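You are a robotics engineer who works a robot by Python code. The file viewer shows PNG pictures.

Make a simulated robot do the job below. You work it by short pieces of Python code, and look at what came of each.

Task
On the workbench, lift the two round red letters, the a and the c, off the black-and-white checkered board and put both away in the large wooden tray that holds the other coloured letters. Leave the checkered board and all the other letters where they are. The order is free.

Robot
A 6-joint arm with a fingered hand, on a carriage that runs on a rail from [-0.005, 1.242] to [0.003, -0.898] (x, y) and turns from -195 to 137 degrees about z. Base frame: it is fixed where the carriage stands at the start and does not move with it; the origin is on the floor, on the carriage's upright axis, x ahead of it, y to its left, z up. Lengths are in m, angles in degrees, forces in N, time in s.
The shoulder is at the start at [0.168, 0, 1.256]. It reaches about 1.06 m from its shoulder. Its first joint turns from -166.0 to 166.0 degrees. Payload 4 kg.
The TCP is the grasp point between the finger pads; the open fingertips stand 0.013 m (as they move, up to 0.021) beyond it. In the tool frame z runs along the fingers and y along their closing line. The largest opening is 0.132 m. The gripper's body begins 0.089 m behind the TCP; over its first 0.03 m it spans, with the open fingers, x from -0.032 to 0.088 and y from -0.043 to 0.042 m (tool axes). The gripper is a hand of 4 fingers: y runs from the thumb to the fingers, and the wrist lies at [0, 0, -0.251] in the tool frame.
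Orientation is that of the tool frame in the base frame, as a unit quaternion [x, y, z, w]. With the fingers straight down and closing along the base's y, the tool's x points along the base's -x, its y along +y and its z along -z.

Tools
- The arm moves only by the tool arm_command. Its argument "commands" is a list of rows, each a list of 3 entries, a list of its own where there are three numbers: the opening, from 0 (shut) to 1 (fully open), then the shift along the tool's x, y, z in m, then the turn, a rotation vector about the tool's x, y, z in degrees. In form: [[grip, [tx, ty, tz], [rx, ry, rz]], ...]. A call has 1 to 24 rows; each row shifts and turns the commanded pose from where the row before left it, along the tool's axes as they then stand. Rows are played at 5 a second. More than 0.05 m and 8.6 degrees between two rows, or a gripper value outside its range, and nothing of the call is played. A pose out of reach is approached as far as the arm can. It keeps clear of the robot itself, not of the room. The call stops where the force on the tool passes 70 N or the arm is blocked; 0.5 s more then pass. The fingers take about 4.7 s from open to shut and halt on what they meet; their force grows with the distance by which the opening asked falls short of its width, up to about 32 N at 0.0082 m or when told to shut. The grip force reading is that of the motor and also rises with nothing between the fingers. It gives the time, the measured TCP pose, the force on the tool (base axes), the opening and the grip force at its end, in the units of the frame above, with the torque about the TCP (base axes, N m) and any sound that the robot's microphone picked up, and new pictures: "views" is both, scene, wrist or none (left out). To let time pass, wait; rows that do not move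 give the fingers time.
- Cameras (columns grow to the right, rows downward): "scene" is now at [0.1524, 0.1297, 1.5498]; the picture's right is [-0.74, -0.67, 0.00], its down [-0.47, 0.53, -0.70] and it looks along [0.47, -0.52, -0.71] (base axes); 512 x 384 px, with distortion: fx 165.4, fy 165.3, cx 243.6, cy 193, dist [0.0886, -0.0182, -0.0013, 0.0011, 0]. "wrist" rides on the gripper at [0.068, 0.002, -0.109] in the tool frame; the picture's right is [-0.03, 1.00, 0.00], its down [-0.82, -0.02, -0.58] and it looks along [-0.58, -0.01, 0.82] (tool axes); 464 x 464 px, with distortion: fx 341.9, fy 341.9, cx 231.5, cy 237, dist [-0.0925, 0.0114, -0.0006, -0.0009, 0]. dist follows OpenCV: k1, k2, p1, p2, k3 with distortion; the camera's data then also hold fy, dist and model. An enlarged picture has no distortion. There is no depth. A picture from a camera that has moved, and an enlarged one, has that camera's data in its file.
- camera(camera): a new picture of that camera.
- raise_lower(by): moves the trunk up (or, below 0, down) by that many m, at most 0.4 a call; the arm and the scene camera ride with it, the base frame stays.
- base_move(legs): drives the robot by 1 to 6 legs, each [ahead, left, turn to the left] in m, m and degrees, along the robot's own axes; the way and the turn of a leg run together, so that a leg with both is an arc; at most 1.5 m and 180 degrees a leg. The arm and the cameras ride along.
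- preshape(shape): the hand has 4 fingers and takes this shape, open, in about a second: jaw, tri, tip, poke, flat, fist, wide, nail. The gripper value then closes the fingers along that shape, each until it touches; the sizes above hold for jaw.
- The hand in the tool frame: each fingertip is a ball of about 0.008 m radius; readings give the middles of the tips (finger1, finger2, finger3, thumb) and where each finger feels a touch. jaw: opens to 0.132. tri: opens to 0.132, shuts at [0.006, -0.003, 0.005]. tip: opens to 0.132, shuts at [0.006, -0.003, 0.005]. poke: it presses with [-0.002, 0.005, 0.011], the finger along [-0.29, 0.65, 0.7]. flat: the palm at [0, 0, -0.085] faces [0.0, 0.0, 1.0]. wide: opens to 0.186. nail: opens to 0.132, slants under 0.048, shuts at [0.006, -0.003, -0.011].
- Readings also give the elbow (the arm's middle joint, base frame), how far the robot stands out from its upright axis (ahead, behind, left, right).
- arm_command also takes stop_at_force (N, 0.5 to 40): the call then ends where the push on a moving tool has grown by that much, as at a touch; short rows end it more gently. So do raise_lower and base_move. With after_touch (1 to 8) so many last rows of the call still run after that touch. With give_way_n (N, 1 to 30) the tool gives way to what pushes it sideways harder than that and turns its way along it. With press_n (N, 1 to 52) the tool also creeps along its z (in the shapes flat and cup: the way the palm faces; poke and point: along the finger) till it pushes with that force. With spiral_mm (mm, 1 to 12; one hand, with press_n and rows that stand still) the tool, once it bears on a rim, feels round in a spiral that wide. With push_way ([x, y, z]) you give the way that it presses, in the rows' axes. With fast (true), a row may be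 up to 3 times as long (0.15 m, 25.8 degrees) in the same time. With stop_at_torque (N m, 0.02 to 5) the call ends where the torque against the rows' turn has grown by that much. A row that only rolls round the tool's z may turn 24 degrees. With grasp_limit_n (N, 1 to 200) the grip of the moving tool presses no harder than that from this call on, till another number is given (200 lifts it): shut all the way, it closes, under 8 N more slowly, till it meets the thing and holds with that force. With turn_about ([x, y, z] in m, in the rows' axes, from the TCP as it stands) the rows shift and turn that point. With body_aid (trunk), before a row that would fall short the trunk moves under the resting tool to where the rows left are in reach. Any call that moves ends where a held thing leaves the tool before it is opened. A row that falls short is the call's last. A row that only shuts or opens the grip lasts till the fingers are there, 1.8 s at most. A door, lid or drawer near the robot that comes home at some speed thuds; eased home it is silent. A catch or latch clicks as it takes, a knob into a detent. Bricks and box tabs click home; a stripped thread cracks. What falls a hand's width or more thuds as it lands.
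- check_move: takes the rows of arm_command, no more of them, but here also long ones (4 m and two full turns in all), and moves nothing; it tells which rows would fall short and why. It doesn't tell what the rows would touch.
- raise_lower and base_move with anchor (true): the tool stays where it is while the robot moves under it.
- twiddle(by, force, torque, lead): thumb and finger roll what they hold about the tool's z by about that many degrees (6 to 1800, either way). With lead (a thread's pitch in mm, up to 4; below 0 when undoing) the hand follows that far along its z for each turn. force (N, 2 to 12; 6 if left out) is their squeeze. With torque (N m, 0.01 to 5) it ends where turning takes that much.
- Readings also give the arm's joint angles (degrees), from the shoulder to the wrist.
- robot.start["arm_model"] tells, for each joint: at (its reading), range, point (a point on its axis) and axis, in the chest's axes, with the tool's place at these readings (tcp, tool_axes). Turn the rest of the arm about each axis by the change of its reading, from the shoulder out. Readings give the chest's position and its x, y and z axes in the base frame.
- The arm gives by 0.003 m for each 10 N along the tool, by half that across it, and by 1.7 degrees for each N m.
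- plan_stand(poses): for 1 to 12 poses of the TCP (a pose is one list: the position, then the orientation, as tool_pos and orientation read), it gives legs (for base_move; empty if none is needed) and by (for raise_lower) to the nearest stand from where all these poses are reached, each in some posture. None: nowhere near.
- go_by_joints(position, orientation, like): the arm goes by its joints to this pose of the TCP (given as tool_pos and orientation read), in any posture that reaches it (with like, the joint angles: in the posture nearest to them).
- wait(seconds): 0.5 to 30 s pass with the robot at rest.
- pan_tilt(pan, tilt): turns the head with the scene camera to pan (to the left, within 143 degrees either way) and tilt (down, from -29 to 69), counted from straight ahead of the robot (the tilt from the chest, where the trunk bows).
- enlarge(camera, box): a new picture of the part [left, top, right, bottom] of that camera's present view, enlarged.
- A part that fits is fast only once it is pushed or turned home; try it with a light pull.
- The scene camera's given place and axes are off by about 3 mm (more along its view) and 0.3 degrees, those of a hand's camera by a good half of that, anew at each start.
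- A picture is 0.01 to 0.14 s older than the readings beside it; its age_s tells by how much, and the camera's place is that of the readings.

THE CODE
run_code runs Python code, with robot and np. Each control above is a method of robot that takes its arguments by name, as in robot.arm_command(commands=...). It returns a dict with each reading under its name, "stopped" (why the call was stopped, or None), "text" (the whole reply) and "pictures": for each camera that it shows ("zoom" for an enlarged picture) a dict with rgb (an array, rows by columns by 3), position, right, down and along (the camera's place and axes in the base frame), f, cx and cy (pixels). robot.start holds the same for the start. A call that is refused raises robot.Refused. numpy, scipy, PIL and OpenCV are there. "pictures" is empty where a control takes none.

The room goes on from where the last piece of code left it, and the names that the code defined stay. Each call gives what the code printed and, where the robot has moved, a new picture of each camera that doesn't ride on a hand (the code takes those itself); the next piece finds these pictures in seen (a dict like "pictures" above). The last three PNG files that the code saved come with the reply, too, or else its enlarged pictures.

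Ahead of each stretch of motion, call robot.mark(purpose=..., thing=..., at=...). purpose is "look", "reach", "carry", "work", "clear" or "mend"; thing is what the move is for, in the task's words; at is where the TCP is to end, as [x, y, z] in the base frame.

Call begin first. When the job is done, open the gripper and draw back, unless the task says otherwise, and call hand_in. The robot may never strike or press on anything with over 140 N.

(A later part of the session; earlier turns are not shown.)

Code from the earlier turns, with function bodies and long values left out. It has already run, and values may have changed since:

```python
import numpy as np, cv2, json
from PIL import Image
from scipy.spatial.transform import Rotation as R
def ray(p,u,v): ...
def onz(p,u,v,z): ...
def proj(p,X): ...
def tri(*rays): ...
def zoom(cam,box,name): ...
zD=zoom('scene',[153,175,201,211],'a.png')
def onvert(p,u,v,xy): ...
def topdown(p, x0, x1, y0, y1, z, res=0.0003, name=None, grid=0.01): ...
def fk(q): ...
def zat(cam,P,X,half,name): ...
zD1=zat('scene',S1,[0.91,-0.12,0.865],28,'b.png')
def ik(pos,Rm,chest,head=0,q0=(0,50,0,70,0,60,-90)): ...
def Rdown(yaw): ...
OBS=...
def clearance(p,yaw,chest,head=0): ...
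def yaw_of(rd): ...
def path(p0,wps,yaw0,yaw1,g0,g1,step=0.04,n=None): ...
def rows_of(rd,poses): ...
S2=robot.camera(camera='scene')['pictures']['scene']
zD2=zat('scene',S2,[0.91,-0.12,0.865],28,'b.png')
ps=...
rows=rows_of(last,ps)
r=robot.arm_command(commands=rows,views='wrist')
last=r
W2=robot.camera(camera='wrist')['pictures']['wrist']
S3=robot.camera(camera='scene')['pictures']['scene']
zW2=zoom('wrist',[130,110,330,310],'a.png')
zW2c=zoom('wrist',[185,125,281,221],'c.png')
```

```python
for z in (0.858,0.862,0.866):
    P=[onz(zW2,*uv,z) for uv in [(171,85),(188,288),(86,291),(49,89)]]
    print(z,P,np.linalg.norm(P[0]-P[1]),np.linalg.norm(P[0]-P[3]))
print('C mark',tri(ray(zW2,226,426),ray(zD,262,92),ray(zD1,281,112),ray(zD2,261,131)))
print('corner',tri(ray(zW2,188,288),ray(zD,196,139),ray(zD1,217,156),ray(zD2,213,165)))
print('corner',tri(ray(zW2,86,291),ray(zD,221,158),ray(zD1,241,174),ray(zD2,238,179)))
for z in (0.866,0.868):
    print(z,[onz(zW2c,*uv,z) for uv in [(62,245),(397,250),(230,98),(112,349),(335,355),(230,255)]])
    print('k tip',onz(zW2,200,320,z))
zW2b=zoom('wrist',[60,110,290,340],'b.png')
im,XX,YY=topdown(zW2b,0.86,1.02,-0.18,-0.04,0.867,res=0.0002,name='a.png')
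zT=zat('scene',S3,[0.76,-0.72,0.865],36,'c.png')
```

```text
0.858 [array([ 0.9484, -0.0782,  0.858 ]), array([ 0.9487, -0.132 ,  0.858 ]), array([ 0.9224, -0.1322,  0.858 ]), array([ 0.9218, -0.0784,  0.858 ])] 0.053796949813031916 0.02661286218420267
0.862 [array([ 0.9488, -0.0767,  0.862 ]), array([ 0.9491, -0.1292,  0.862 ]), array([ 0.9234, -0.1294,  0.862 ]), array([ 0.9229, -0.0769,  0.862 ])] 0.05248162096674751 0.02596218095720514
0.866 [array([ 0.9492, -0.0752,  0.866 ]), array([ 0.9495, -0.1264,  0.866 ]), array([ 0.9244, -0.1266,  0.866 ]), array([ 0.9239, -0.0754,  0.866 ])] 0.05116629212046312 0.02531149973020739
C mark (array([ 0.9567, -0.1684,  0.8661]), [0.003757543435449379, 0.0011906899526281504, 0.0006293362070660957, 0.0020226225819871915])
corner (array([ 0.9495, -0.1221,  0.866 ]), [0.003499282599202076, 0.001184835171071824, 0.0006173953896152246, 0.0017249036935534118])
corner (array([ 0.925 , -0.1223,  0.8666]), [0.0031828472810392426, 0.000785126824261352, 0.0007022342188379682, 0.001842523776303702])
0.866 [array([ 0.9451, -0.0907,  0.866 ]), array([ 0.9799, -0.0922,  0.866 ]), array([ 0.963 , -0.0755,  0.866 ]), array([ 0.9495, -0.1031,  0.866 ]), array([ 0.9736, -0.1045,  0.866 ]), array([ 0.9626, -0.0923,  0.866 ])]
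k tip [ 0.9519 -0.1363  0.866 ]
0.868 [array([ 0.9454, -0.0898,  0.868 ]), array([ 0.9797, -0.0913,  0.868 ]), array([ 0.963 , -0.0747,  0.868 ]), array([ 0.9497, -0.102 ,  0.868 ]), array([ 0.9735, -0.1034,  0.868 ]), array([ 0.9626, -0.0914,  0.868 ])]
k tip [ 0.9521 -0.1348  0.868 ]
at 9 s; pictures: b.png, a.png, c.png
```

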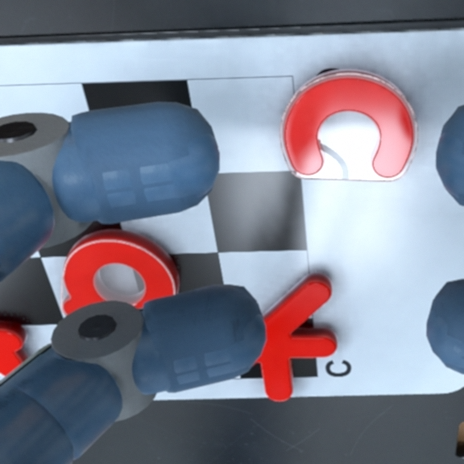

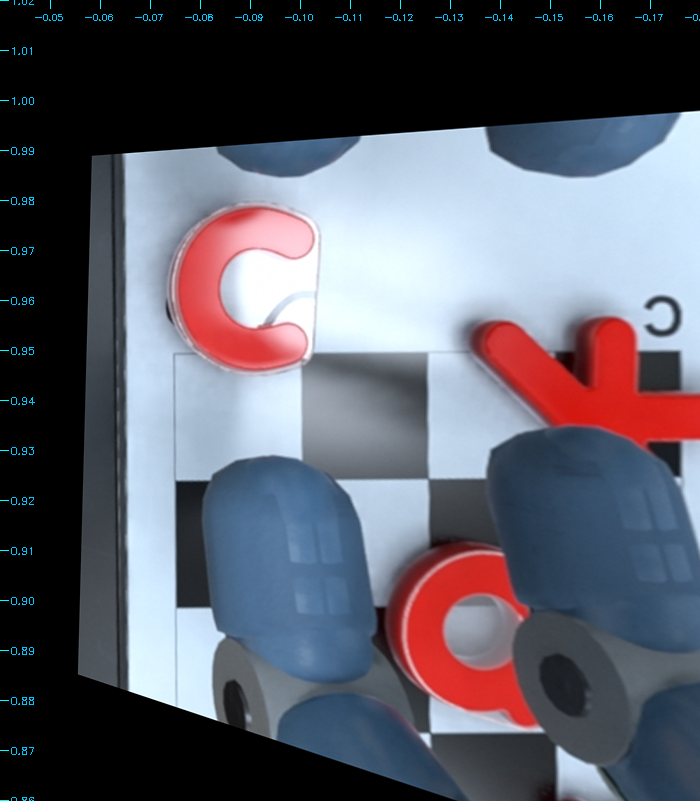

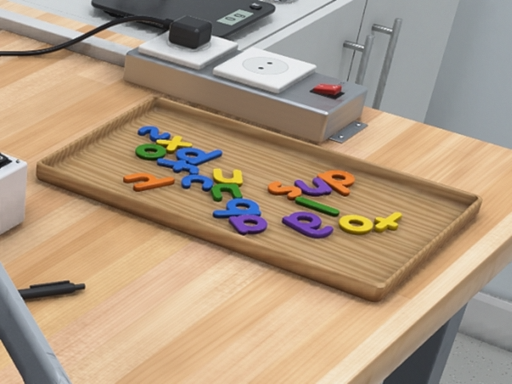

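```python
def tool(rd): return np.array(rd['tool_pos']),R.from_quat(rd['orientation']).as_matrix()
p,M=tool(last)
zf=zat('scene',S3,[0.965,-0.078,0.915],14,'b.png')
for k,(a,b) in {'thumb joint':((65,174),(297,252)),'f1 joint':((379,169),(123,142)),'f3 joint':((105,272),(381,191)),'f2 joint':((357,267),(213,98))}.items():
    X,e=tri(ray(W2,*a),ray(zf,*b)); print(k,M.T@(X-p),e)
def overlay(P,rd,name,extra=()):
    p,M=tool(rd); g=P['rgb'].copy()
    for t in rd['fingertips']:
        X=p+M@np.array(t); d=X-P['position']; d/=np.linalg.norm(d)
        e1=np.cross(d,[0,0,1.]);e1/=np.linalg.norm(e1);e2=np.cross(d,e1)
        C=np.array([X+0.008*(np.cos(a)*e1+np.sin(a)*e2) for a in np.linspace(0,2*np.pi,40)])
        cv2.polylines(g,[np.round(proj(P,C)).astype(np.int32)],True,(255,255,0),1)
    for X in extra:
        cv2.drawMarker(g,tuple(int(round(v)) for v in proj(P,X)[0]),(0,255,0),0,10,1)
    Image.fromarray(g).save(name)
overlay(zW2,last,'a.png')
im,XX,YY=topdown(zT,0.53,0.99,-0.88,-0.56,0.863,res=0.0006,name='c.png',grid=0.05)
```

```text
thumb joint [ 0.0283 -0.0493 -0.0134] [0.0020829199921750946, 0.0020829199921749766]
f1 joint [ 0.0263  0.0473 -0.0123] [0.001535585250624663, 0.0015355852506247036]
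f3 joint [-0.0092 -0.0449 -0.0163] [0.0018112082878006031, 0.0018112082878007161]
f2 joint [-0.0097  0.0456 -0.0149] [0.0022331475052009167, 0.0022331475052008204]
at 9 s; pictures: b.png, a.png, c.png
```

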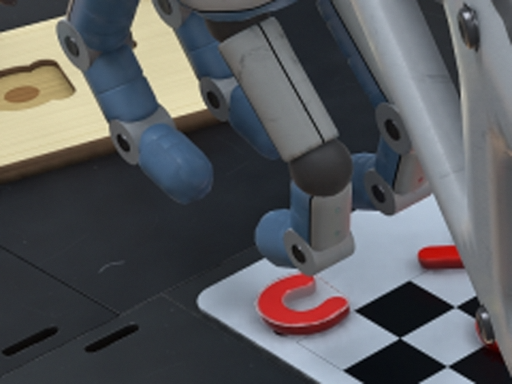

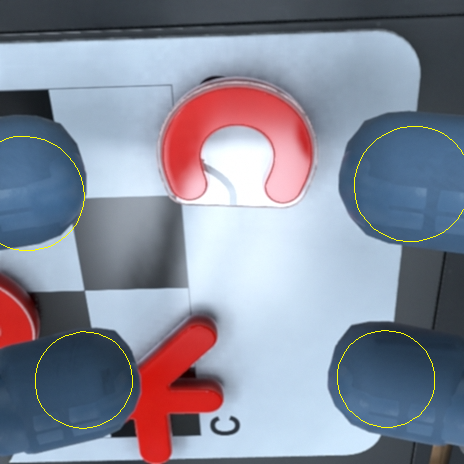

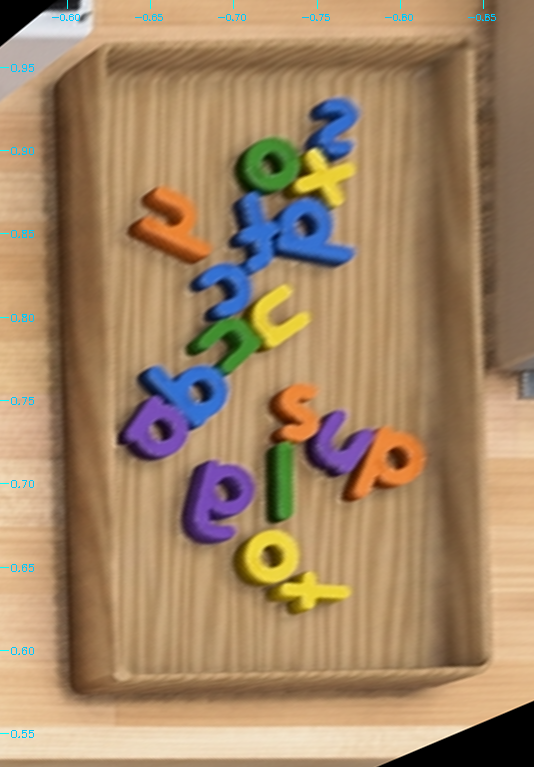

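```python
from scipy.spatial.transform import Slerp
def Rt(yaw,tilt=0): return Rdown(yaw)@R.from_euler('y',-tilt,degrees=True).as_matrix()
PIN=np.array([0.0183,-0.0015,-0.003])
Mc=Rt(-92,6); print(Mc@np.array([-0.036,0,0]))
def path2(rd,wps,M1,g0,g1,step=0.04,n=None,rot=(0,1)):
    p0,M0=tool(rd) if isinstance(rd,dict) else rd
    ang=np.degrees(R.from_matrix(M0.T@M1).magnitude())/(rot[1]-rot[0])
    ps=path(p0,wps,0,max(ang,1e-6),g0,g1,step,n)
    sl=Slerp([0,1],R.from_matrix([M0,M1]))
    return [(p,sl(float(np.clip((y/max(ang,1e-6)-rot[0])/(rot[1]-rot[0]),0,1))).as_matrix(),g) for p,y,g in ps]
def rows2(rd,poses):
    p,M=tool(rd) if isinstance(rd,dict) else rd;rows=[]
    for q,N,g in poses:
        rows.append([float(g),[float(v) for v in M.T@(q-p)],[float(v) for v in R.from_matrix(M.T@N).as_rotvec(degrees=True)]]);p=q;M=N
    return rows
tgt=np.array([0.9627,-0.089,0.881])-Mc@PIN
assert (Mc@np.array([-0.036,0,0]))[2]>0
rows=rows2(last,path2(last,[tgt],Mc,0.355,0.355,n=4))
robot.mark(purpose='reach',thing='red letter c',at=[float(v) for v in tgt])
r=robot.arm_command(commands=rows); print(r['text']); rd2=last; last=r
W3=robot.camera(camera='wrist')['pictures']['wrist'];Image.fromarray(W3['rgb']).save('a.png')
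p,M=tool(last); print('pin',p+M@PIN)
zW3=zoom('wrist',[130,110,330,310],'b.png'); overlay(zW3,last,'b.png')
S4=robot.camera(camera='scene')['pictures']['scene']
zf=zat('scene',S4,[0.96,-0.089,0.88],16,'c.png')
```

```text
[-0.0012 -0.0358  0.0038]
time: 10.7
tool_pos: [0.9636, -0.1079, 0.8792]
orientation: [0.717, 0.695, -0.037, 0.035]
contact_force: [-0.3, 1.0, -0.1]
moment: [0.03, -0.04, 0.01]
grip_width: 0.0481
grasp_force: 0.1
shape: nail
fingertips: [[0.0176, 0.0321, -0.0103], [-0.0178, 0.0322, -0.012], [-0.0181, -0.0321, -0.011], [0.0179, -0.0323, -0.0109]]
joint angles: [23.2, 66.8, 0.0, 48.7, -6.0, 62.4, -19.0]
elbow: [0.6362, 0.0562, 1.2564]
joints allow a turn about the tool's z of: [190.0, -150.0]
trunk travel left (down, up): [-0.441, 0.188]
robot x, y, heading: [-0.0009, 0.2205, 0.0]
stands out: [1.043, 0.3, 1.253, 1.348]
chest position: [0.2644, 0.2179, 1.1241]
chest axes: [[1.0, -0.002, 0.0], [0.002, 1.0, 0.0], [0.0, 0.0, 1.0]]
head pan, tilt: [-48.1, 45.3]
pin [ 0.9627 -0.0894  0.8803]
at 11 s; pictures: scene, a.png, b.png, c.png
```

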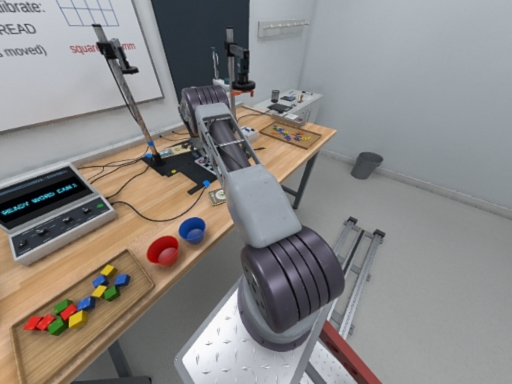

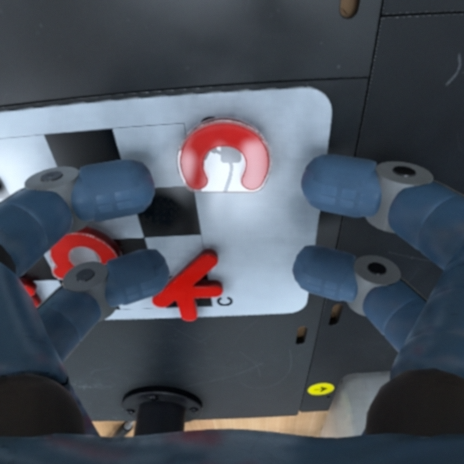

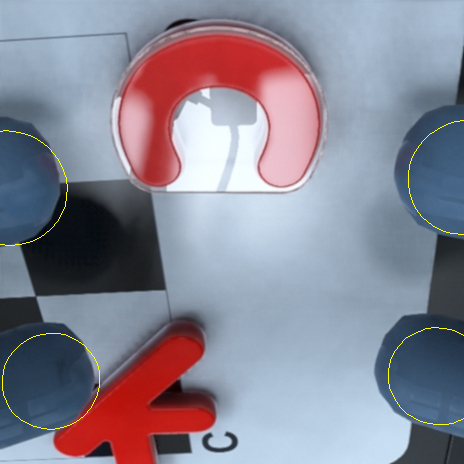

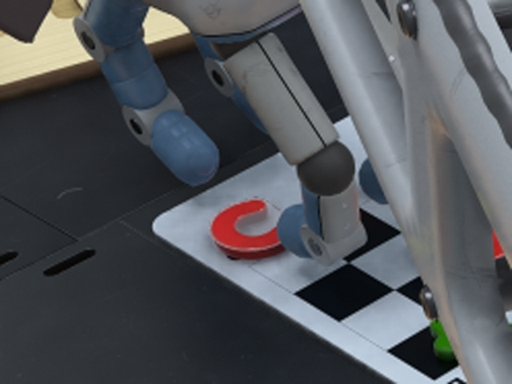

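```python
for k,(a,b) in {'corner0':((171,85),(126,33)),'corner2':((188,288),(165,290)),'x':((86,291),(36,297)),'Cmark':((226,426),(221,443)),'c left':((158,155),(111,122)),'c right':((318,156),(328,122)),'inner top':((238,124),(218,85)),'end L':((188,199),(151,187)),'end R':((284,202),(285,187))}.items():
    print(k,*tri(ray(zW2,*a),ray(zW3,*b)))
for z in (0.866,0.868,0.870):
    P=[onz(zW3,*uv,z) for uv in [(126,33),(165,290),(36,297)]]
    print(z,np.linalg.norm(P[0]-P[1]),np.linalg.norm(P[2]-P[1]),P[0])
im,XX,YY=topdown(zW3,0.93,0.995,-0.145,-0.065,0.871,res=0.0001,name='a.png')
```

```text
corner0 [ 0.9507 -0.0692  0.8822] [7.105292529552954e-05, 7.105292529533982e-05]
corner2 [ 0.9499 -0.1204  0.8742] [0.0004759149303314601, 0.0004759149303312381]
x [ 0.9267 -0.1194  0.8758] [0.0004147939172809204, 0.00041479391728096895]
Cmark [ 0.957  -0.1672  0.8724] [0.0005177356876389284, 0.000517735687638983]
c left [ 0.9464 -0.0842  0.8788] [0.00068890867146084, 0.0006889086714606909]
c right [ 0.979  -0.0897  0.871 ] [0.0005331773652822428, 0.0005331773652825757]
inner top [ 0.9627 -0.0749  0.8871] [0.00036932683351407005, 0.00036932683351412773]
end L [ 0.9525 -0.0891  0.8888] [0.0006211066501334566, 0.0006211066501335017]
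end R [ 0.9715 -0.0949  0.881 ] [0.00039495028354830255, 0.00039495028354834515]
0.866 0.05147466297210782 0.025504374133666546 [ 0.9481 -0.0756  0.866 ]
0.868 0.05057945144215815 0.02506081980090721 [ 0.9484 -0.0748  0.868 ]
0.87 0.04968423991220844 0.02461726546814776 [ 0.9487 -0.074   0.87  ]
at 11 s; pictures: a.png
```

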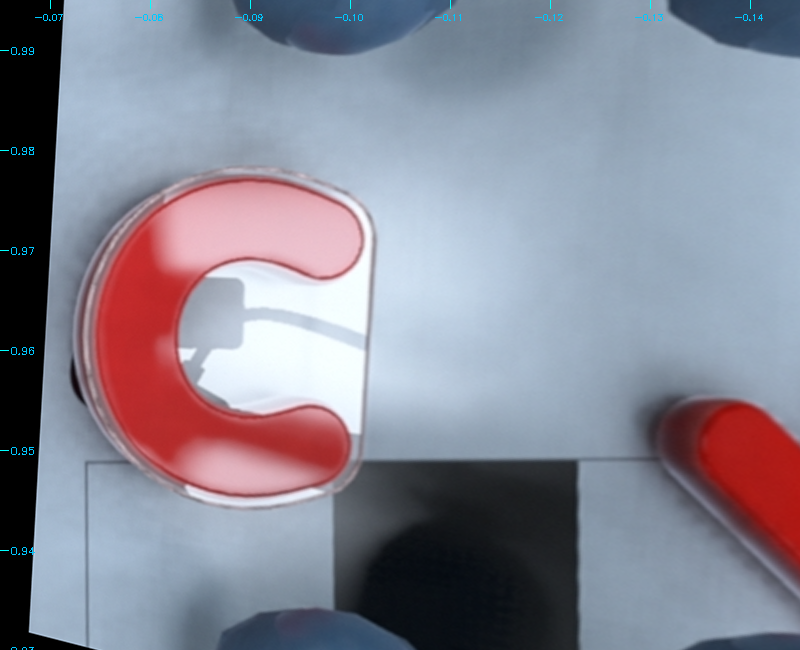

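```python
p,M=tool(last)
poses=[(p+np.array([-0.0018,0.0004,-0.004]),Mc,0.355),(p+np.array([-0.002,0.0005,-0.007]),Mc,0.355)]+[(p+np.array([-0.002,0.0005,-0.007-0.0012*i]),Mc,0.355) for i in range(1,9)]
robot.mark(purpose='reach',thing='red letter c',at=[0.9616,-0.1074,0.868])
r=robot.arm_command(commands=rows2(last,poses),stop_at_force=3); print(r['text']); last=r
p,M=tool(last); print('pin',p+M@PIN)
W4=robot.camera(camera='wrist')['pictures']['wrist'];Image.fromarray(W4['rgb']).save('a.png')
zf=zat('scene',S4,[0.96,-0.089,0.88],16,'c.png')
```

```text
time: 12.8
tool_pos: [0.9632, -0.1075, 0.8696]
orientation: [0.719, 0.693, -0.035, 0.034]
contact_force: [0.3, 0.0, 0.3]
moment: [0.02, -0.01, -0.01]
grip_width: 0.0481
grasp_force: 0.0
shape: nail
fingertips: [[0.0178, 0.0303, -0.0104], [-0.0178, 0.0322, -0.012], [-0.0181, -0.0321, -0.011], [0.0179, -0.0323, -0.0109]]
touch: [[0.0233, 0.0269, -0.0028], -, -, -]
joint angles: [23.3, 67.5, 0.0, 48.9, -6.0, 61.6, -18.4]
elbow: [0.6393, 0.056, 1.2534]
joints allow a turn about the tool's z of: [190.0, -150.0]
trunk travel left (down, up): [-0.441, 0.188]
robot x, y, heading: [-0.0009, 0.2205, 0.0]
stands out: [1.043, 0.3, 1.253, 1.348]
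chest position: [0.2644, 0.2179, 1.124]
chest axes: [[1.0, -0.002, 0.0], [0.002, 1.0, 0.0], [0.0, 0.0, 1.0]]
head pan, tilt: [-48.1, 45.3]
stopped in row 8: the force on the tool changed by as much as was asked; the commanded pose now lies on the row's line, as far along as the tool got
pin [ 0.9624 -0.089   0.8708]
at 13 s; pictures: scene, a.png, c.png
```

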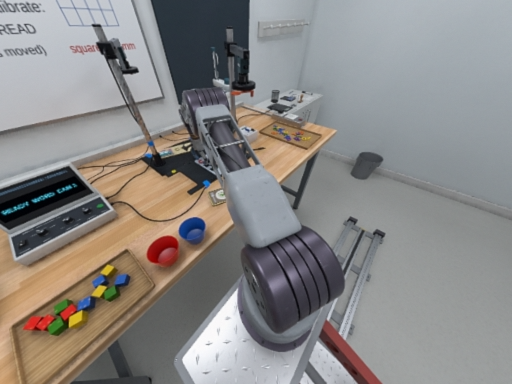

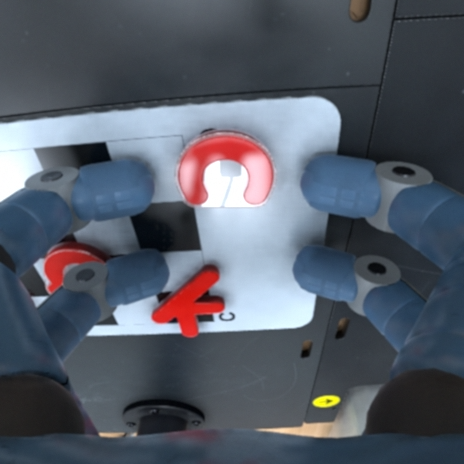

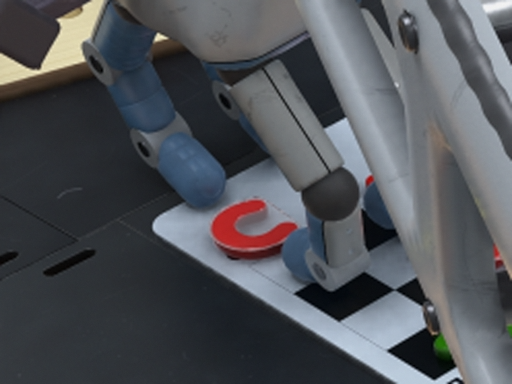

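```python
r=robot.arm_command(commands=[[0,[0,0,0],[0,0,0]]]*2,press_n=3,grasp_limit_n=5); print(r['text']); last=r
p,M=tool(last); print('pin',p+M@PIN)
W4=robot.camera(camera='wrist')['pictures']['wrist'];Image.fromarray(W4['rgb']).save('a.png')
zf=zat('scene',S4,[0.96,-0.089,0.88],16,'c.png')
```

```text
time: 15.3
tool_pos: [0.9622, -0.1096, 0.8692]
orientation: [0.72, 0.693, -0.035, 0.033]
contact_force: [-0.7, 0.4, 4.4]
mean force: [-0.77, -0.08, 4.13]
moment: [0.03, 0.04, 0.01]
grip_width: 0.0133
grasp_force: 5.4
shape: nail
fingertips: [[0.0178, 0.0212, -0.0107], [-0.0177, 0.0056, -0.0124], [-0.0178, -0.007, -0.0123], [0.0179, -0.0203, -0.0111]]
touch: [[0.0186, 0.0162, -0.0074], -, -, [0.0193, -0.0162, -0.0073]]
joint angles: [23.4, 67.6, 0.0, 48.8, -6.0, 61.7, -18.6]
elbow: [0.6375, 0.0563, 1.2529]
joints allow a turn about the tool's z of: [190.0, -150.0]
trunk travel left (down, up): [-0.441, 0.188]
robot x, y, heading: [-0.0009, 0.2205, 0.0]
stands out: [1.037, 0.3, 1.253, 1.348]
chest position: [0.2643, 0.218, 1.1241]
chest axes: [[1.0, -0.002, 0.0001], [0.002, 1.0, 0.0], [-0.0001, 0.0, 1.0]]
head pan, tilt: [-48.1, 45.3]
pin [ 0.9614 -0.0911  0.8704]
at 15 s; pictures: scene, a.png, c.png
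```

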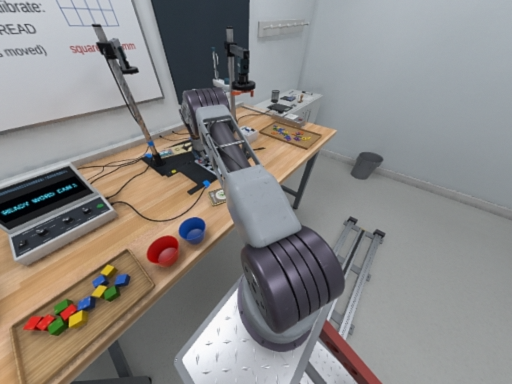

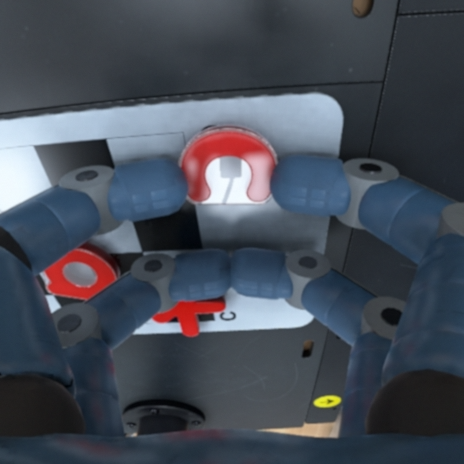

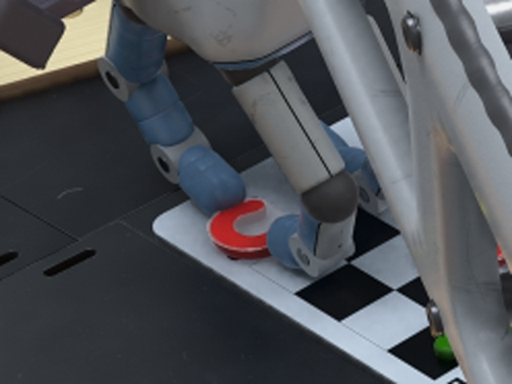

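```python
p,M=tool(last)
poses=[(p+np.array([0,0,dz]),M,0) for dz in (0.005,0.013,0.021,0.029,0.037,0.044)]
robot.mark(purpose='carry',thing='red letter c',at=[float(v) for v in poses[-1][0]])
r=robot.arm_command(commands=rows2(last,poses)); print(r['text']); last=r
W5=robot.camera(camera='wrist')['pictures']['wrist'];Image.fromarray(W5['rgb']).save('a.png')
zf=zat('scene',S4,[0.96,-0.089,0.90],20,'c.png')
```

```text
time: 17.6
tool_pos: [0.9619, -0.1075, 0.9109]
orientation: [0.72, 0.692, -0.035, 0.036]
contact_force: [0.2, -0.6, 0.3]
moment: [0.02, -0.02, 0.0]
grip_width: 0.0125
grasp_force: 4.8
shape: nail
fingertips: [[0.0178, 0.0212, -0.0107], [-0.0177, 0.0056, -0.0124], [-0.0178, -0.007, -0.0123], [0.0181, -0.0206, -0.0099]]
touch: [[0.0221, 0.0157, -0.0045], -, -, [0.0199, -0.0161, -0.0045]]
joint angles: [23.2, 64.3, 0.0, 48.9, -5.9, 64.8, -18.7]
elbow: [0.6323, 0.0615, 1.2728]
joints allow a turn about the tool's z of: [190.0, -150.0]
trunk travel left (down, up): [-0.441, 0.188]
robot x, y, heading: [-0.0009, 0.2205, 0.0]
stands out: [1.036, 0.3, 1.253, 1.348]
chest position: [0.2645, 0.218, 1.124]
chest axes: [[1.0, -0.002, 0.0], [0.002, 1.0, 0.0], [0.0, 0.0, 1.0]]
head pan, tilt: [-48.1, 45.3]
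at 18 s; pictures: scene, a.png, c.png
```

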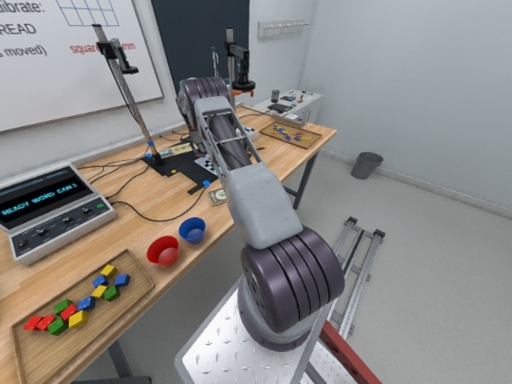

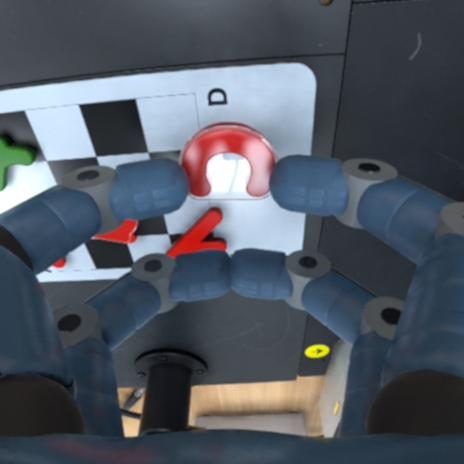

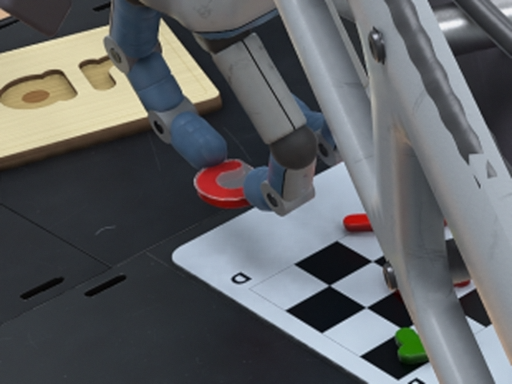

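```python
def clear2(p,M,chest):
    q,pts,c=ik(np.array(p),M,np.array(chest),0,q0=(20,50,0,70,0,60,-90))
    best=9
    for a,b in ((pts[1],pts[3]),(pts[3],pts[4]),(pts[4],pts[5]),(pts[5],pts[7])):
        for o,rad in OBS:
            t=np.clip((o-a)@(b-a)/((b-a)@(b-a)),0,1); best=min(best,np.linalg.norm(a+t*(b-a)-o)-rad)
    return best,q
ps=path2(last,[(0.87,-0.04,0.925),(0.73,-0.01,0.935),(0.61,-0.08,0.938),(0.568,-0.21,0.938),(0.59,-0.34,0.93),(0.648,-0.417,0.915)],Rt(-90,7),0,0,step=0.036)
print(len(ps),min(clear2(p,M,last['chest position'])[0] for p,M,g in ps))
rows=rows2(last,ps); ck=robot.check_move(commands=rows)['text']; print(ck)
assert 'every row is in reach' in ck
robot.mark(purpose='carry',thing='red letter c',at=[0.65,-0.667,0.866])
r=robot.arm_command(commands=rows); print(r['text']); last=r
assert r['stopped'] is None and 'touch' in r
r=robot.base_move(legs=[[0,-0.25,0]]); print(r['text']); last=r
W6=robot.camera(camera='wrist')['pictures']['wrist'];Image.fromarray(W6['rgb']).save('a.png')
S6=robot.camera(camera='scene')['pictures']['scene']
zT6=zat('scene',S6,[0.74,-0.70,0.88],42,'b.png')
zD6=zat('scene',S6,[0.90,-0.125,0.868],30,'c.png')
```

```text
24 0.1245232956384429
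every row is in reach
fingertips at the last pose, as now bent (base frame): [[0.67, -0.399, 0.926], [0.655, -0.435, 0.931], [0.643, -0.435, 0.932], [0.629, -0.399, 0.925]]
time: 20.4
tool_pos: [0.619, -0.0682, 0.9382]
orientation: [0.712, 0.7, -0.041, 0.041]
contact_force: [-0.1, 0.2, -0.4]
moment: [0.01, -0.02, 0.01]
grip_width: 0.001
grasp_force: 0.1
shape: nail
fingertips: [[0.0176, 0.012, -0.0113], [-0.0185, 0.0054, -0.0101], [-0.018, -0.0072, -0.0091], [0.0187, -0.0091, -0.0113]]
joint angles: [36.0, 25.0, 0.0, 124.8, -12.1, 26.8, -24.4]
elbow: [0.4393, 0.0935, 1.4905]
joints allow a turn about the tool's z of: [190.0, -150.0]
trunk travel left (down, up): [-0.441, 0.188]
robot x, y, heading: [-0.0009, 0.2205, 0.0]
stands out: [0.686, 0.3, 1.253, 1.348]
chest position: [0.2644, 0.218, 1.1241]
chest axes: [[1.0, -0.0019, 0.0001], [0.0019, 1.0, 0.0], [-0.0001, 0.0, 1.0]]
head pan, tilt: [-48.2, 45.3]
stopped in row 13: the held thing left the tool; the commanded pose is now the measured one
Traceback (most recent call last):
  File "code20", line 15, in <module>
    assert r['stopped'] is None and 'touch' in r
           ^^^^^^^^^^^^^^^^^^^^^^^^^^^^^^^^^^^^^
AssertionError
at 20 s; pictures: scene
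```

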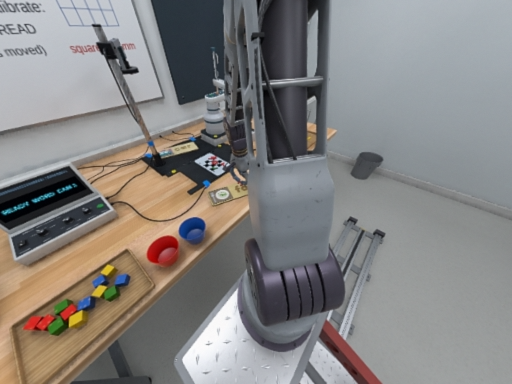

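```python
W6=robot.camera(camera='wrist')['pictures']['wrist'];Image.fromarray(W6['rgb']).save('a.png')
S6=robot.camera(camera='scene')['pictures']['scene']
z6=zoom('scene',[165,140,265,215],'b.png')
zD6=zat('scene',S6,[0.91,-0.12,0.865],28,'c.png')
```

```text
at 20 s; pictures: a.png, b.png, c.png
```

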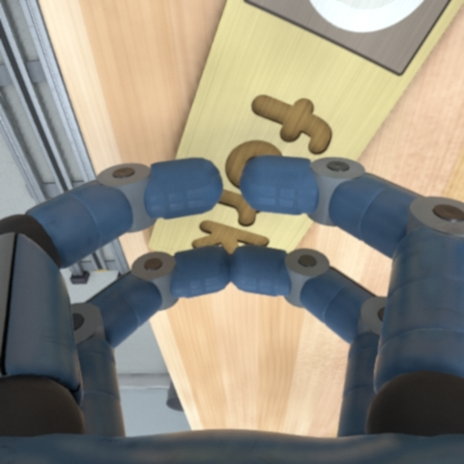

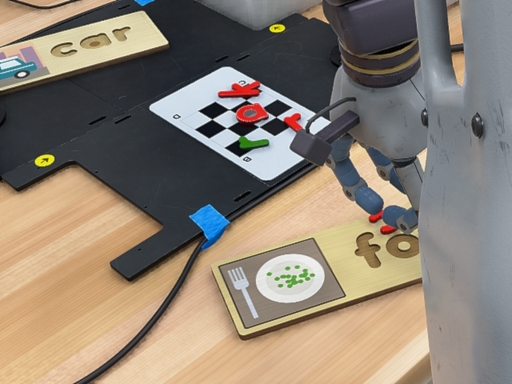

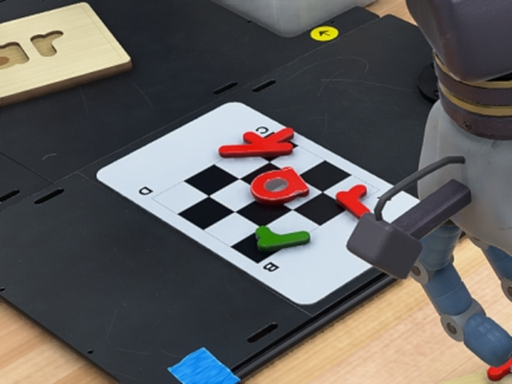

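```python
X=onz(z6,381,223,0.868); print(X, proj(W6,X))
z7=zat('scene',S6,X,14,'b.png')
zW6=zat('wrist',W6,X,60,'a.png')
for uv in [(211,267),(240,334),(330,229)]: print(onz(z6,*uv,0.866))
for uv in [(147,246),(293,250),(464,2),(228,0)]: print(onz(W6,*uv,0.866))
```

```text
[ 0.668  -0.0931  0.868 ] [[315.2555 171.2321]]
[0.7449 0.0528 0.866 ]
[0.6638 0.088  0.866 ]
[ 0.7002 -0.0559  0.866 ]
[ 0.5583 -0.1495  0.866 ]
[ 0.6604 -0.158   0.866 ]
[ 0.7269 -0.0079  0.866 ]
[ 0.6218 -0.0068  0.866 ]
at 20 s; pictures: b.png, a.png
```

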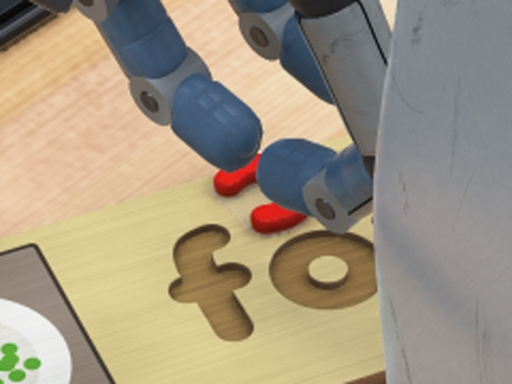

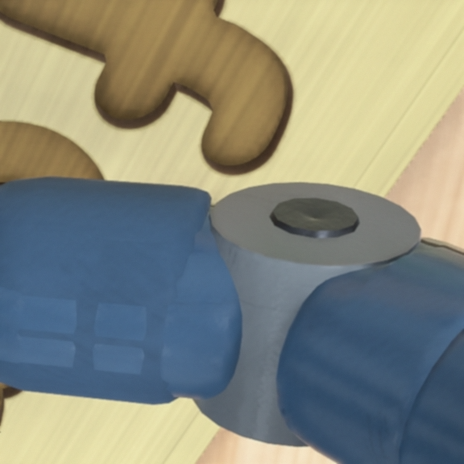

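```python
def crop(P,b,s): return cv2.resize(P['rgb'][b[1]:b[3],b[0]:b[2]],None,fx=s,fy=s,interpolation=cv2.INTER_CUBIC)
b=(140,105,320,230)
Image.fromarray(np.vstack([crop(W4,b,5),crop(W5,b,5)])).save('a.png')
Image.fromarray(crop(zf,(140,80,340,240),4)).save('b.png')
for W in (W4,W5):
    im=W['rgb'][105:206,165:295].astype(int); m=(im[...,0]-im[...,1])>35
    ys,xs=np.nonzero(m); print(xs.min(),xs.max(),ys.min(),ys.max(),xs.mean(),ys.mean(),xs.std(),ys.std(),m.sum())
```

```text
16 110 25 96 59.19291678663979 53.13417794414051 26.940159053183265 17.291703663057174 3473
16 109 18 91 60.17658193618172 49.440778799351 26.300360237451237 18.72813331423227 3698
at 20 s; pictures: a.png, b.png
```

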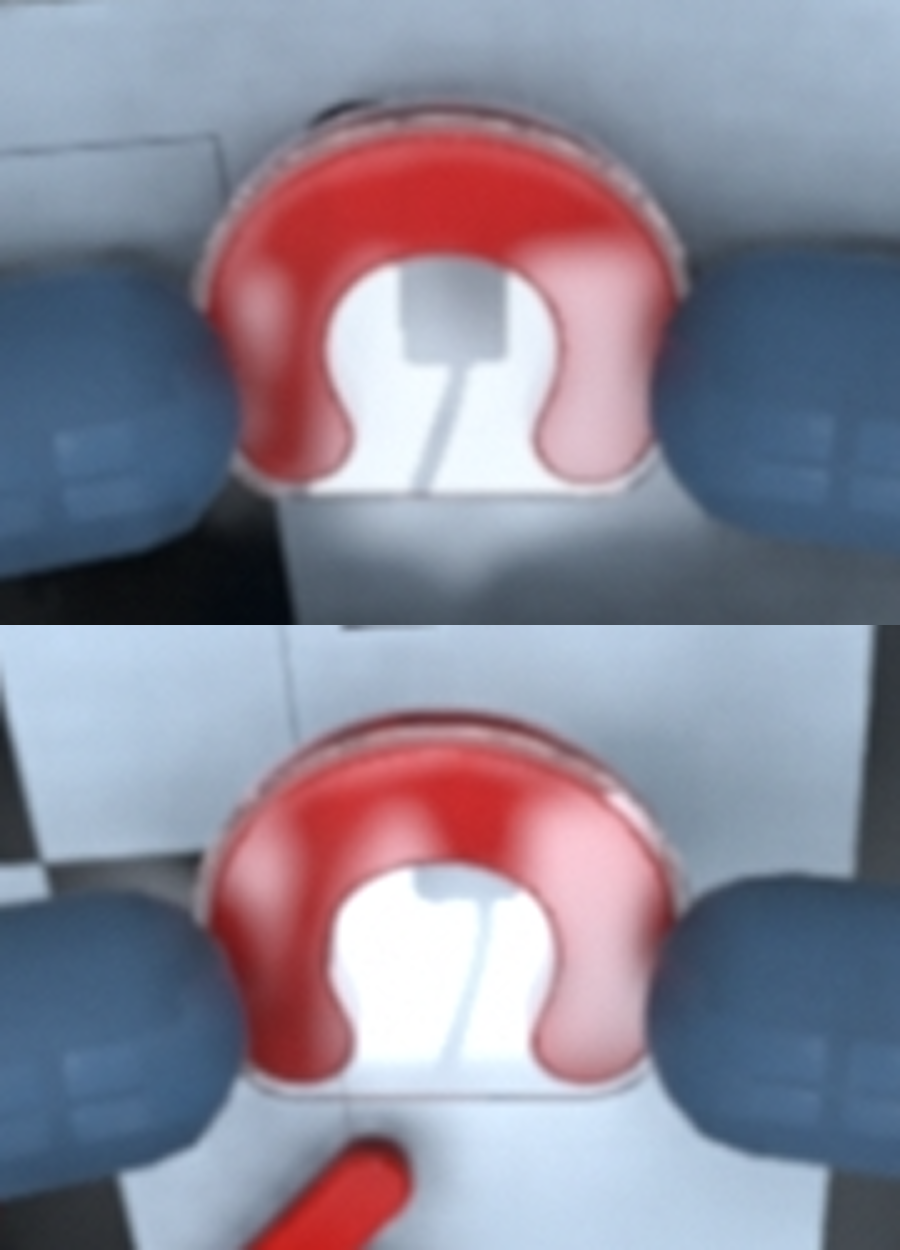

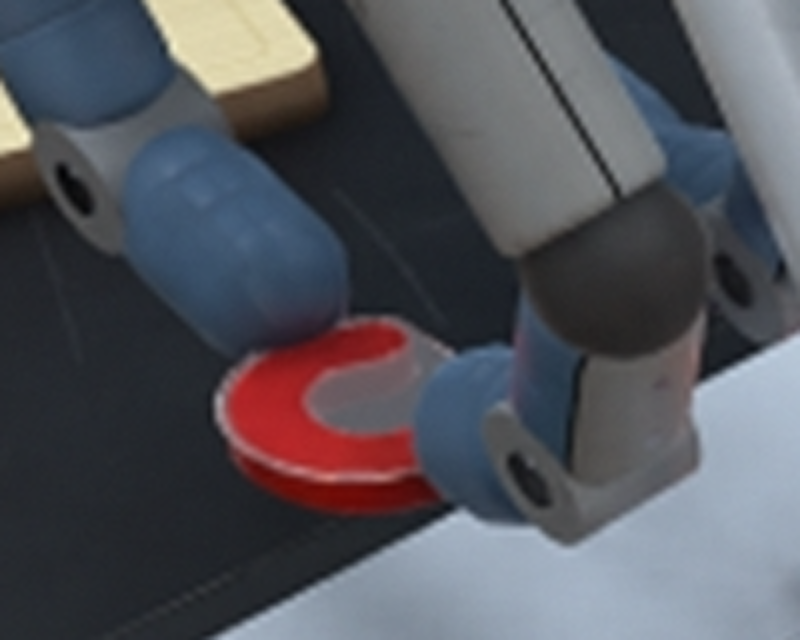

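```python
e1=onz(z7,226,178,0.872);e2=onz(z7,263,213,0.872);print(e1,e2)
d=(e1-e2)[:2];d/=np.linalg.norm(d);nrm=np.array([-d[1],d[0]]);print('open toward',nrm)
cc=(e1+e2)[:2]/2-nrm*0.0085;print(cc)
print('f hook',tri(ray(z7,229,233),ray(W6,318,154)))
yaw=np.degrees(np.arctan2(-nrm[0],nrm[1]));print(yaw)
```

```text
[ 0.6765 -0.0903  0.872 ] [ 0.6579 -0.0863  0.872 ]
open toward [0.2115 0.9774]
[ 0.6654 -0.0966]
f hook (array([ 0.6721, -0.0879,  0.855 ]), [0.0012530943708259656, 0.0012530943708258877])
-12.210683305482528
at 20 s; pictures: none, as the robot has not moved
```

```python
z=zoom('scene',[200,50,300,170],'a.png')
Mc=Rt(-13,0)
tgt=np.array([0.664,-0.099,0.887])-Mc@PIN
ps=path2(last,[(0.648,-0.085,0.903),tgt],Mc,0.30,0.30)
for p,M,g in ps: print(p,clear2(p,M,last['chest position']))
```

```text
[ 0.6203 -0.0691  0.9359] (np.float64(0.13835868724439365), array([ 36.0368,  25.1594,   0.    , 124.7522, -11.6195,  26.6769,
       -27.2001]))
[ 0.623  -0.0708  0.9314] (np.float64(0.13656660306275162), array([ 36.2566,  25.9535,   0.    , 124.2918, -10.7576,  26.2642,
       -32.8813]))
[ 0.6275 -0.0735  0.9249] (np.float64(0.13362149186964029), array([ 36.5623,  27.1638,   0.    , 123.4742,  -9.3735,  25.8361,
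       -41.4789]))
[ 0.6322 -0.0763  0.9187] (np.float64(0.1303808931188571), array([ 36.8348,  28.3907,   0.    , 122.5051,  -7.9273,  25.6441,
       -50.1163]))
[ 0.6374 -0.0792  0.9128] (np.float64(0.12681785623838449), array([ 37.0697,  29.6271,   0.    , 121.3861,  -6.4779,  25.6926,
       -58.7306]))
[ 0.6429 -0.0822  0.9074] (np.float64(0.12259430561267844), array([ 37.2637,  30.8656,   0.    , 120.1191,  -5.0846,  25.9823,
       -67.2594]))
[ 0.6488 -0.0854  0.9024] (np.float64(0.11767618009267512), array([ 37.4141,  32.0983,   0.    , 118.7072,  -3.8006,  26.5105,
       -75.6475]))
[ 0.6549 -0.0886  0.8979] (np.float64(0.11220683242630593), array([ 37.5142,  33.3216,   0.    , 117.1671,  -2.6697,  27.2547,
       -83.8443]))
[ 0.6614 -0.0918  0.8937] (np.float64(0.10632258511910249), array([ 37.5621,  34.5342,   0.    , 115.5144,  -1.7189,  28.189 ,
       -91.8218]))
[ 0.6681 -0.0951  0.89  ] (np.float64(0.10010623997508927), array([ 37.5601,  35.7332,   0.    , 113.758 ,  -0.9592,  29.2952,
       -99.5723]))
[ 0.6751 -0.0984  0.8868] (np.float64(0.09363756584089118), array([  37.511 ,   36.9161,    0.    ,  111.9064,   -0.3901,   30.5553,
       -107.1004]))
[ 0.6798 -0.1006  0.8849] (np.float64(0.08922375569902895), array([  37.4533,   37.6941,    0.    ,  110.6233,   -0.1125,   31.4724,
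       -112.0019]))
[ 0.6822 -0.1017  0.884 ] (np.float64(0.08699524426284422), array([  37.4174,   38.0797,    0.    ,  109.9682,   -0.0028,   31.9522,
       -114.4194]))
at 20 s; pictures: a.png
```

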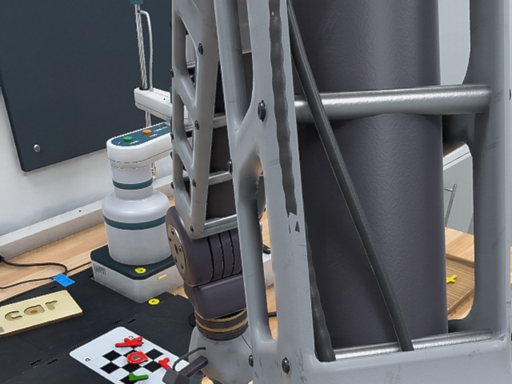

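```python
robot.mark(purpose='mend',thing='red letter c',at=[float(v) for v in tgt])
r=robot.arm_command(commands=rows2(last,ps)); print(r['text']); last=r
p,M=tool(last); print('pin',p+M@PIN)
W7=robot.camera(camera='wrist')['pictures']['wrist'];Image.fromarray(W7['rgb']).save('a.png')
zW7=zoom('wrist',[120,70,340,290],'b.png')
im,XX,YY=topdown(zW7,0.62,0.71,-0.15,-0.05,0.872,res=0.00015,name='b.png')
S7=robot.camera(camera='scene')['pictures']['scene']
zf=zat('scene',S7,[0.665,-0.099,0.88],18,'c.png')
```

```text
time: 23.5
tool_pos: [0.6828, -0.1028, 0.8843]
orientation: [0.113, 0.994, -0.004, 0.0]
contact_force: [0.4, -0.3, 0.3]
moment: [0.01, 0.0, -0.03]
grip_width: 0.038
grasp_force: 0.0
shape: nail
fingertips: [[0.0184, 0.0271, -0.0105], [-0.0179, 0.0282, -0.0109], [-0.018, -0.0282, -0.01], [0.0186, -0.0282, -0.011]]
joint angles: [37.4, 38.3, 0.0, 109.6, -0.5, 32.0, -114.2]
elbow: [0.4979, 0.0411, 1.4315]
joints allow a turn about the tool's z of: [280.0, -50.0]
trunk travel left (down, up): [-0.441, 0.188]
robot x, y, heading: [-0.0009, 0.2205, 0.0]
stands out: [0.749, 0.3, 1.253, 1.348]
chest position: [0.2645, 0.2179, 1.1241]
chest axes: [[1.0, -0.002, 0.0], [0.002, 1.0, 0.0], [0.0, 0.0, 1.0]]
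head pan, tilt: [-48.1, 45.3]
pin [ 0.6646 -0.1001  0.8873]
at 24 s; pictures: scene, a.png, b.png, c.png
```

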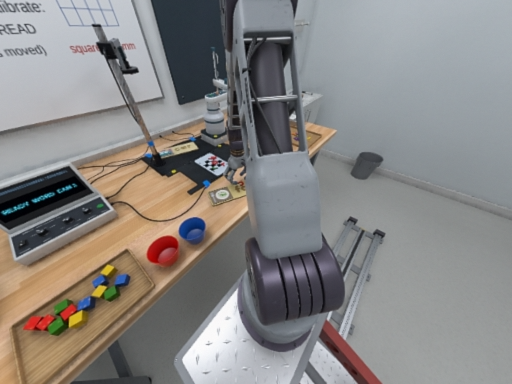

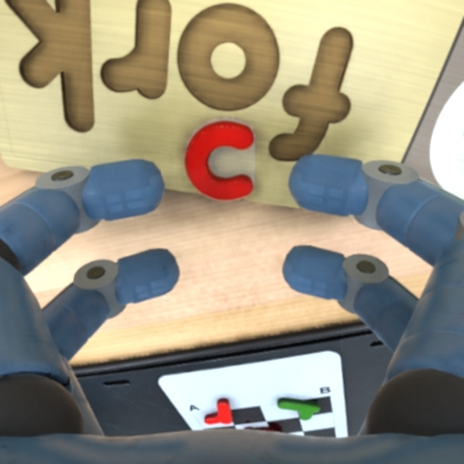

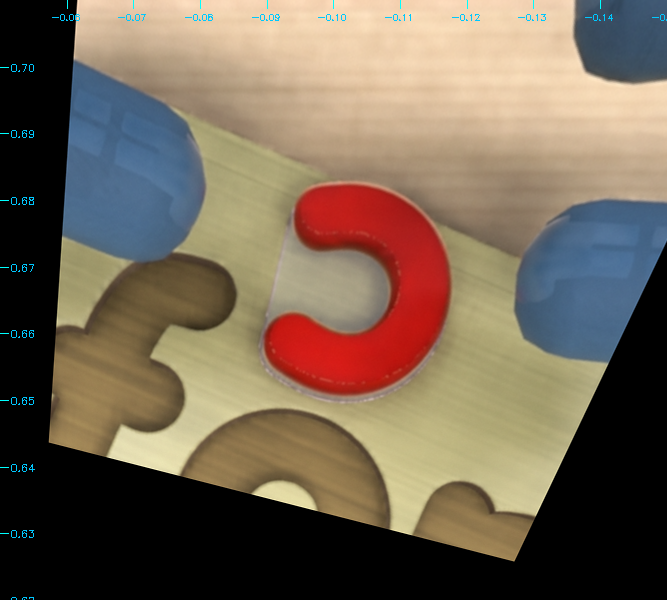

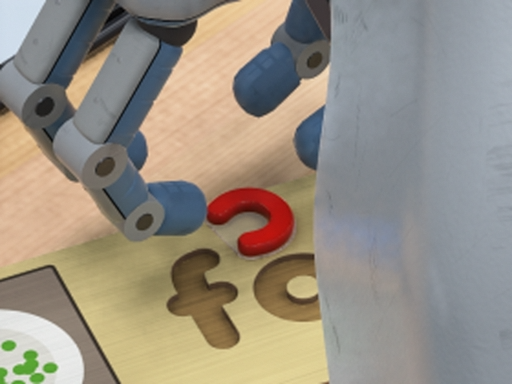

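```python
p,M=tool(last)
t=np.array([0.6654,-0.1046,0.874])-Mc@PIN
poses=[(p+(t-p)*np.array([0.6,0.6,0.25]),Mc,0.30),(p+(t-p)*np.array([1,1,0.6]),Mc,0.30),(t,Mc,0.30)]+[(t+np.array([0,0,-0.0012*i]),Mc,0.30) for i in range(1,11)]
robot.mark(purpose='mend',thing='red letter c',at=[float(t[0]),float(t[1]),0.866])
r=robot.arm_command(commands=rows2(last,poses),stop_at_force=3); print(r['text']); last=r
p,M=tool(last); print('pin',p+M@PIN)
W8=robot.camera(camera='wrist')['pictures']['wrist']
zW8=zoom('wrist',[140,90,320,270],'a.png'); overlay(zW8,last,'a.png',extra=[p+M@np.array([0.0183,y,-0.007]) for y in (-0.014,0,0.014)])
zf=zat('scene',S7,[0.665,-0.099,0.875],14,'c.png')
```

```text
time: 26.1
tool_pos: [0.6835, -0.1071, 0.8645]
orientation: [0.113, 0.994, 0.004, -0.001]
contact_force: [-0.1, -0.5, 0.6]
moment: [0.05, 0.03, 0.04]
grip_width: 0.0391
grasp_force: 0.0
shape: nail
fingertips: [[0.0179, 0.0281, -0.0109], [-0.0179, 0.0282, -0.0109], [-0.018, -0.0282, -0.01], [0.0183, -0.0273, -0.0108]]
touch: [[0.0156, 0.0235, -0.0019], -, -, -]
joint angles: [38.0, 40.8, 0.0, 108.8, 0.7, 30.8, -115.7]
elbow: [0.5044, 0.0291, 1.4212]
joints allow a turn about the tool's z of: [280.0, -50.0]
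trunk travel left (down, up): [-0.441, 0.188]
robot x, y, heading: [-0.0009, 0.2205, 0.0]
stands out: [0.749, 0.3, 1.253, 1.348]
chest position: [0.2645, 0.2179, 1.124]
chest axes: [[1.0, -0.002, 0.0], [0.002, 1.0, 0.0], [0.0, 0.0, 1.0]]
head pan, tilt: [-48.1, 45.3]
stopped in row 10: the force on the tool changed by as much as was asked; the commanded pose now lies on the row's line, as far along as the tool got
pin [ 0.6653 -0.1045  0.8675]
at 26 s; pictures: scene, a.png, c.png
```

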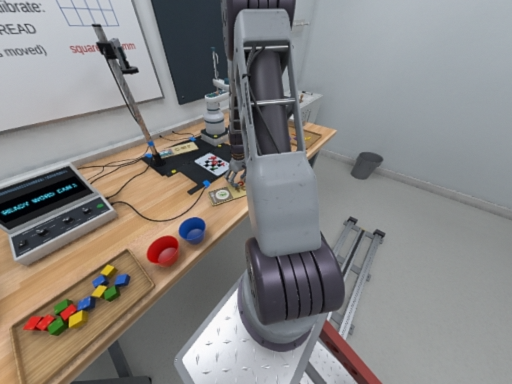

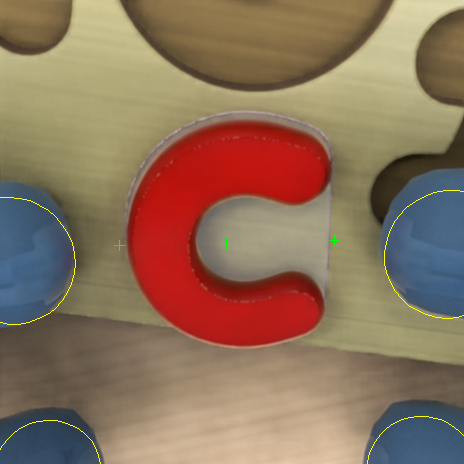

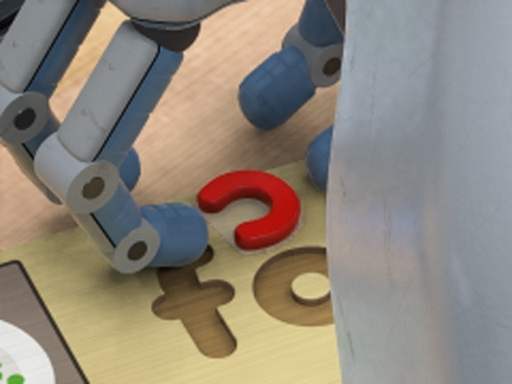

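```python
def brief(r):
    for k in ('time','tool_pos','orientation','contact_force','grip_width','grasp_force','fingertips','touch','stopped'):
        if k in r: print(k,':',r[k])
    for l in r['text'].split('\n'):
        if 'sound' in l or 'heard' in l: print(l)
r=robot.arm_command(commands=[[0,[0,0,0],[0,0,0]]]*2,press_n=3,grasp_limit_n=5); brief(r); last=r
p,M=tool(last); print('pin',p+M@PIN)
zW9=zoom('wrist',[140,90,320,270],'a.png'); overlay(zW9,last,'a.png',extra=[p+M@np.array(t) for t in r['touch'] if t is not None and not isinstance(t,str)])
zf=zat('scene',S7,[0.665,-0.099,0.875],14,'c.png')
```

```text
time : 28.2
tool_pos : [0.6824, -0.1067, 0.8653]
orientation : [0.113, 0.994, 0.004, -0.002]
contact_force : [-0.3, -0.5, 3.6]
grip_width : 0.0085
grasp_force : 5.1
fingertips : [[0.0179, 0.0139, -0.012], [-0.0183, 0.0058, -0.0119], [-0.0182, -0.0059, -0.0119], [0.0184, -0.016, -0.0104]]
touch : [[0.0183, 0.0121, -0.0076], None, None, [0.0176, -0.0112, -0.0077]]
stopped : None
pin [ 0.6642 -0.1041  0.8684]
at 28 s; pictures: scene, a.png, c.png
```

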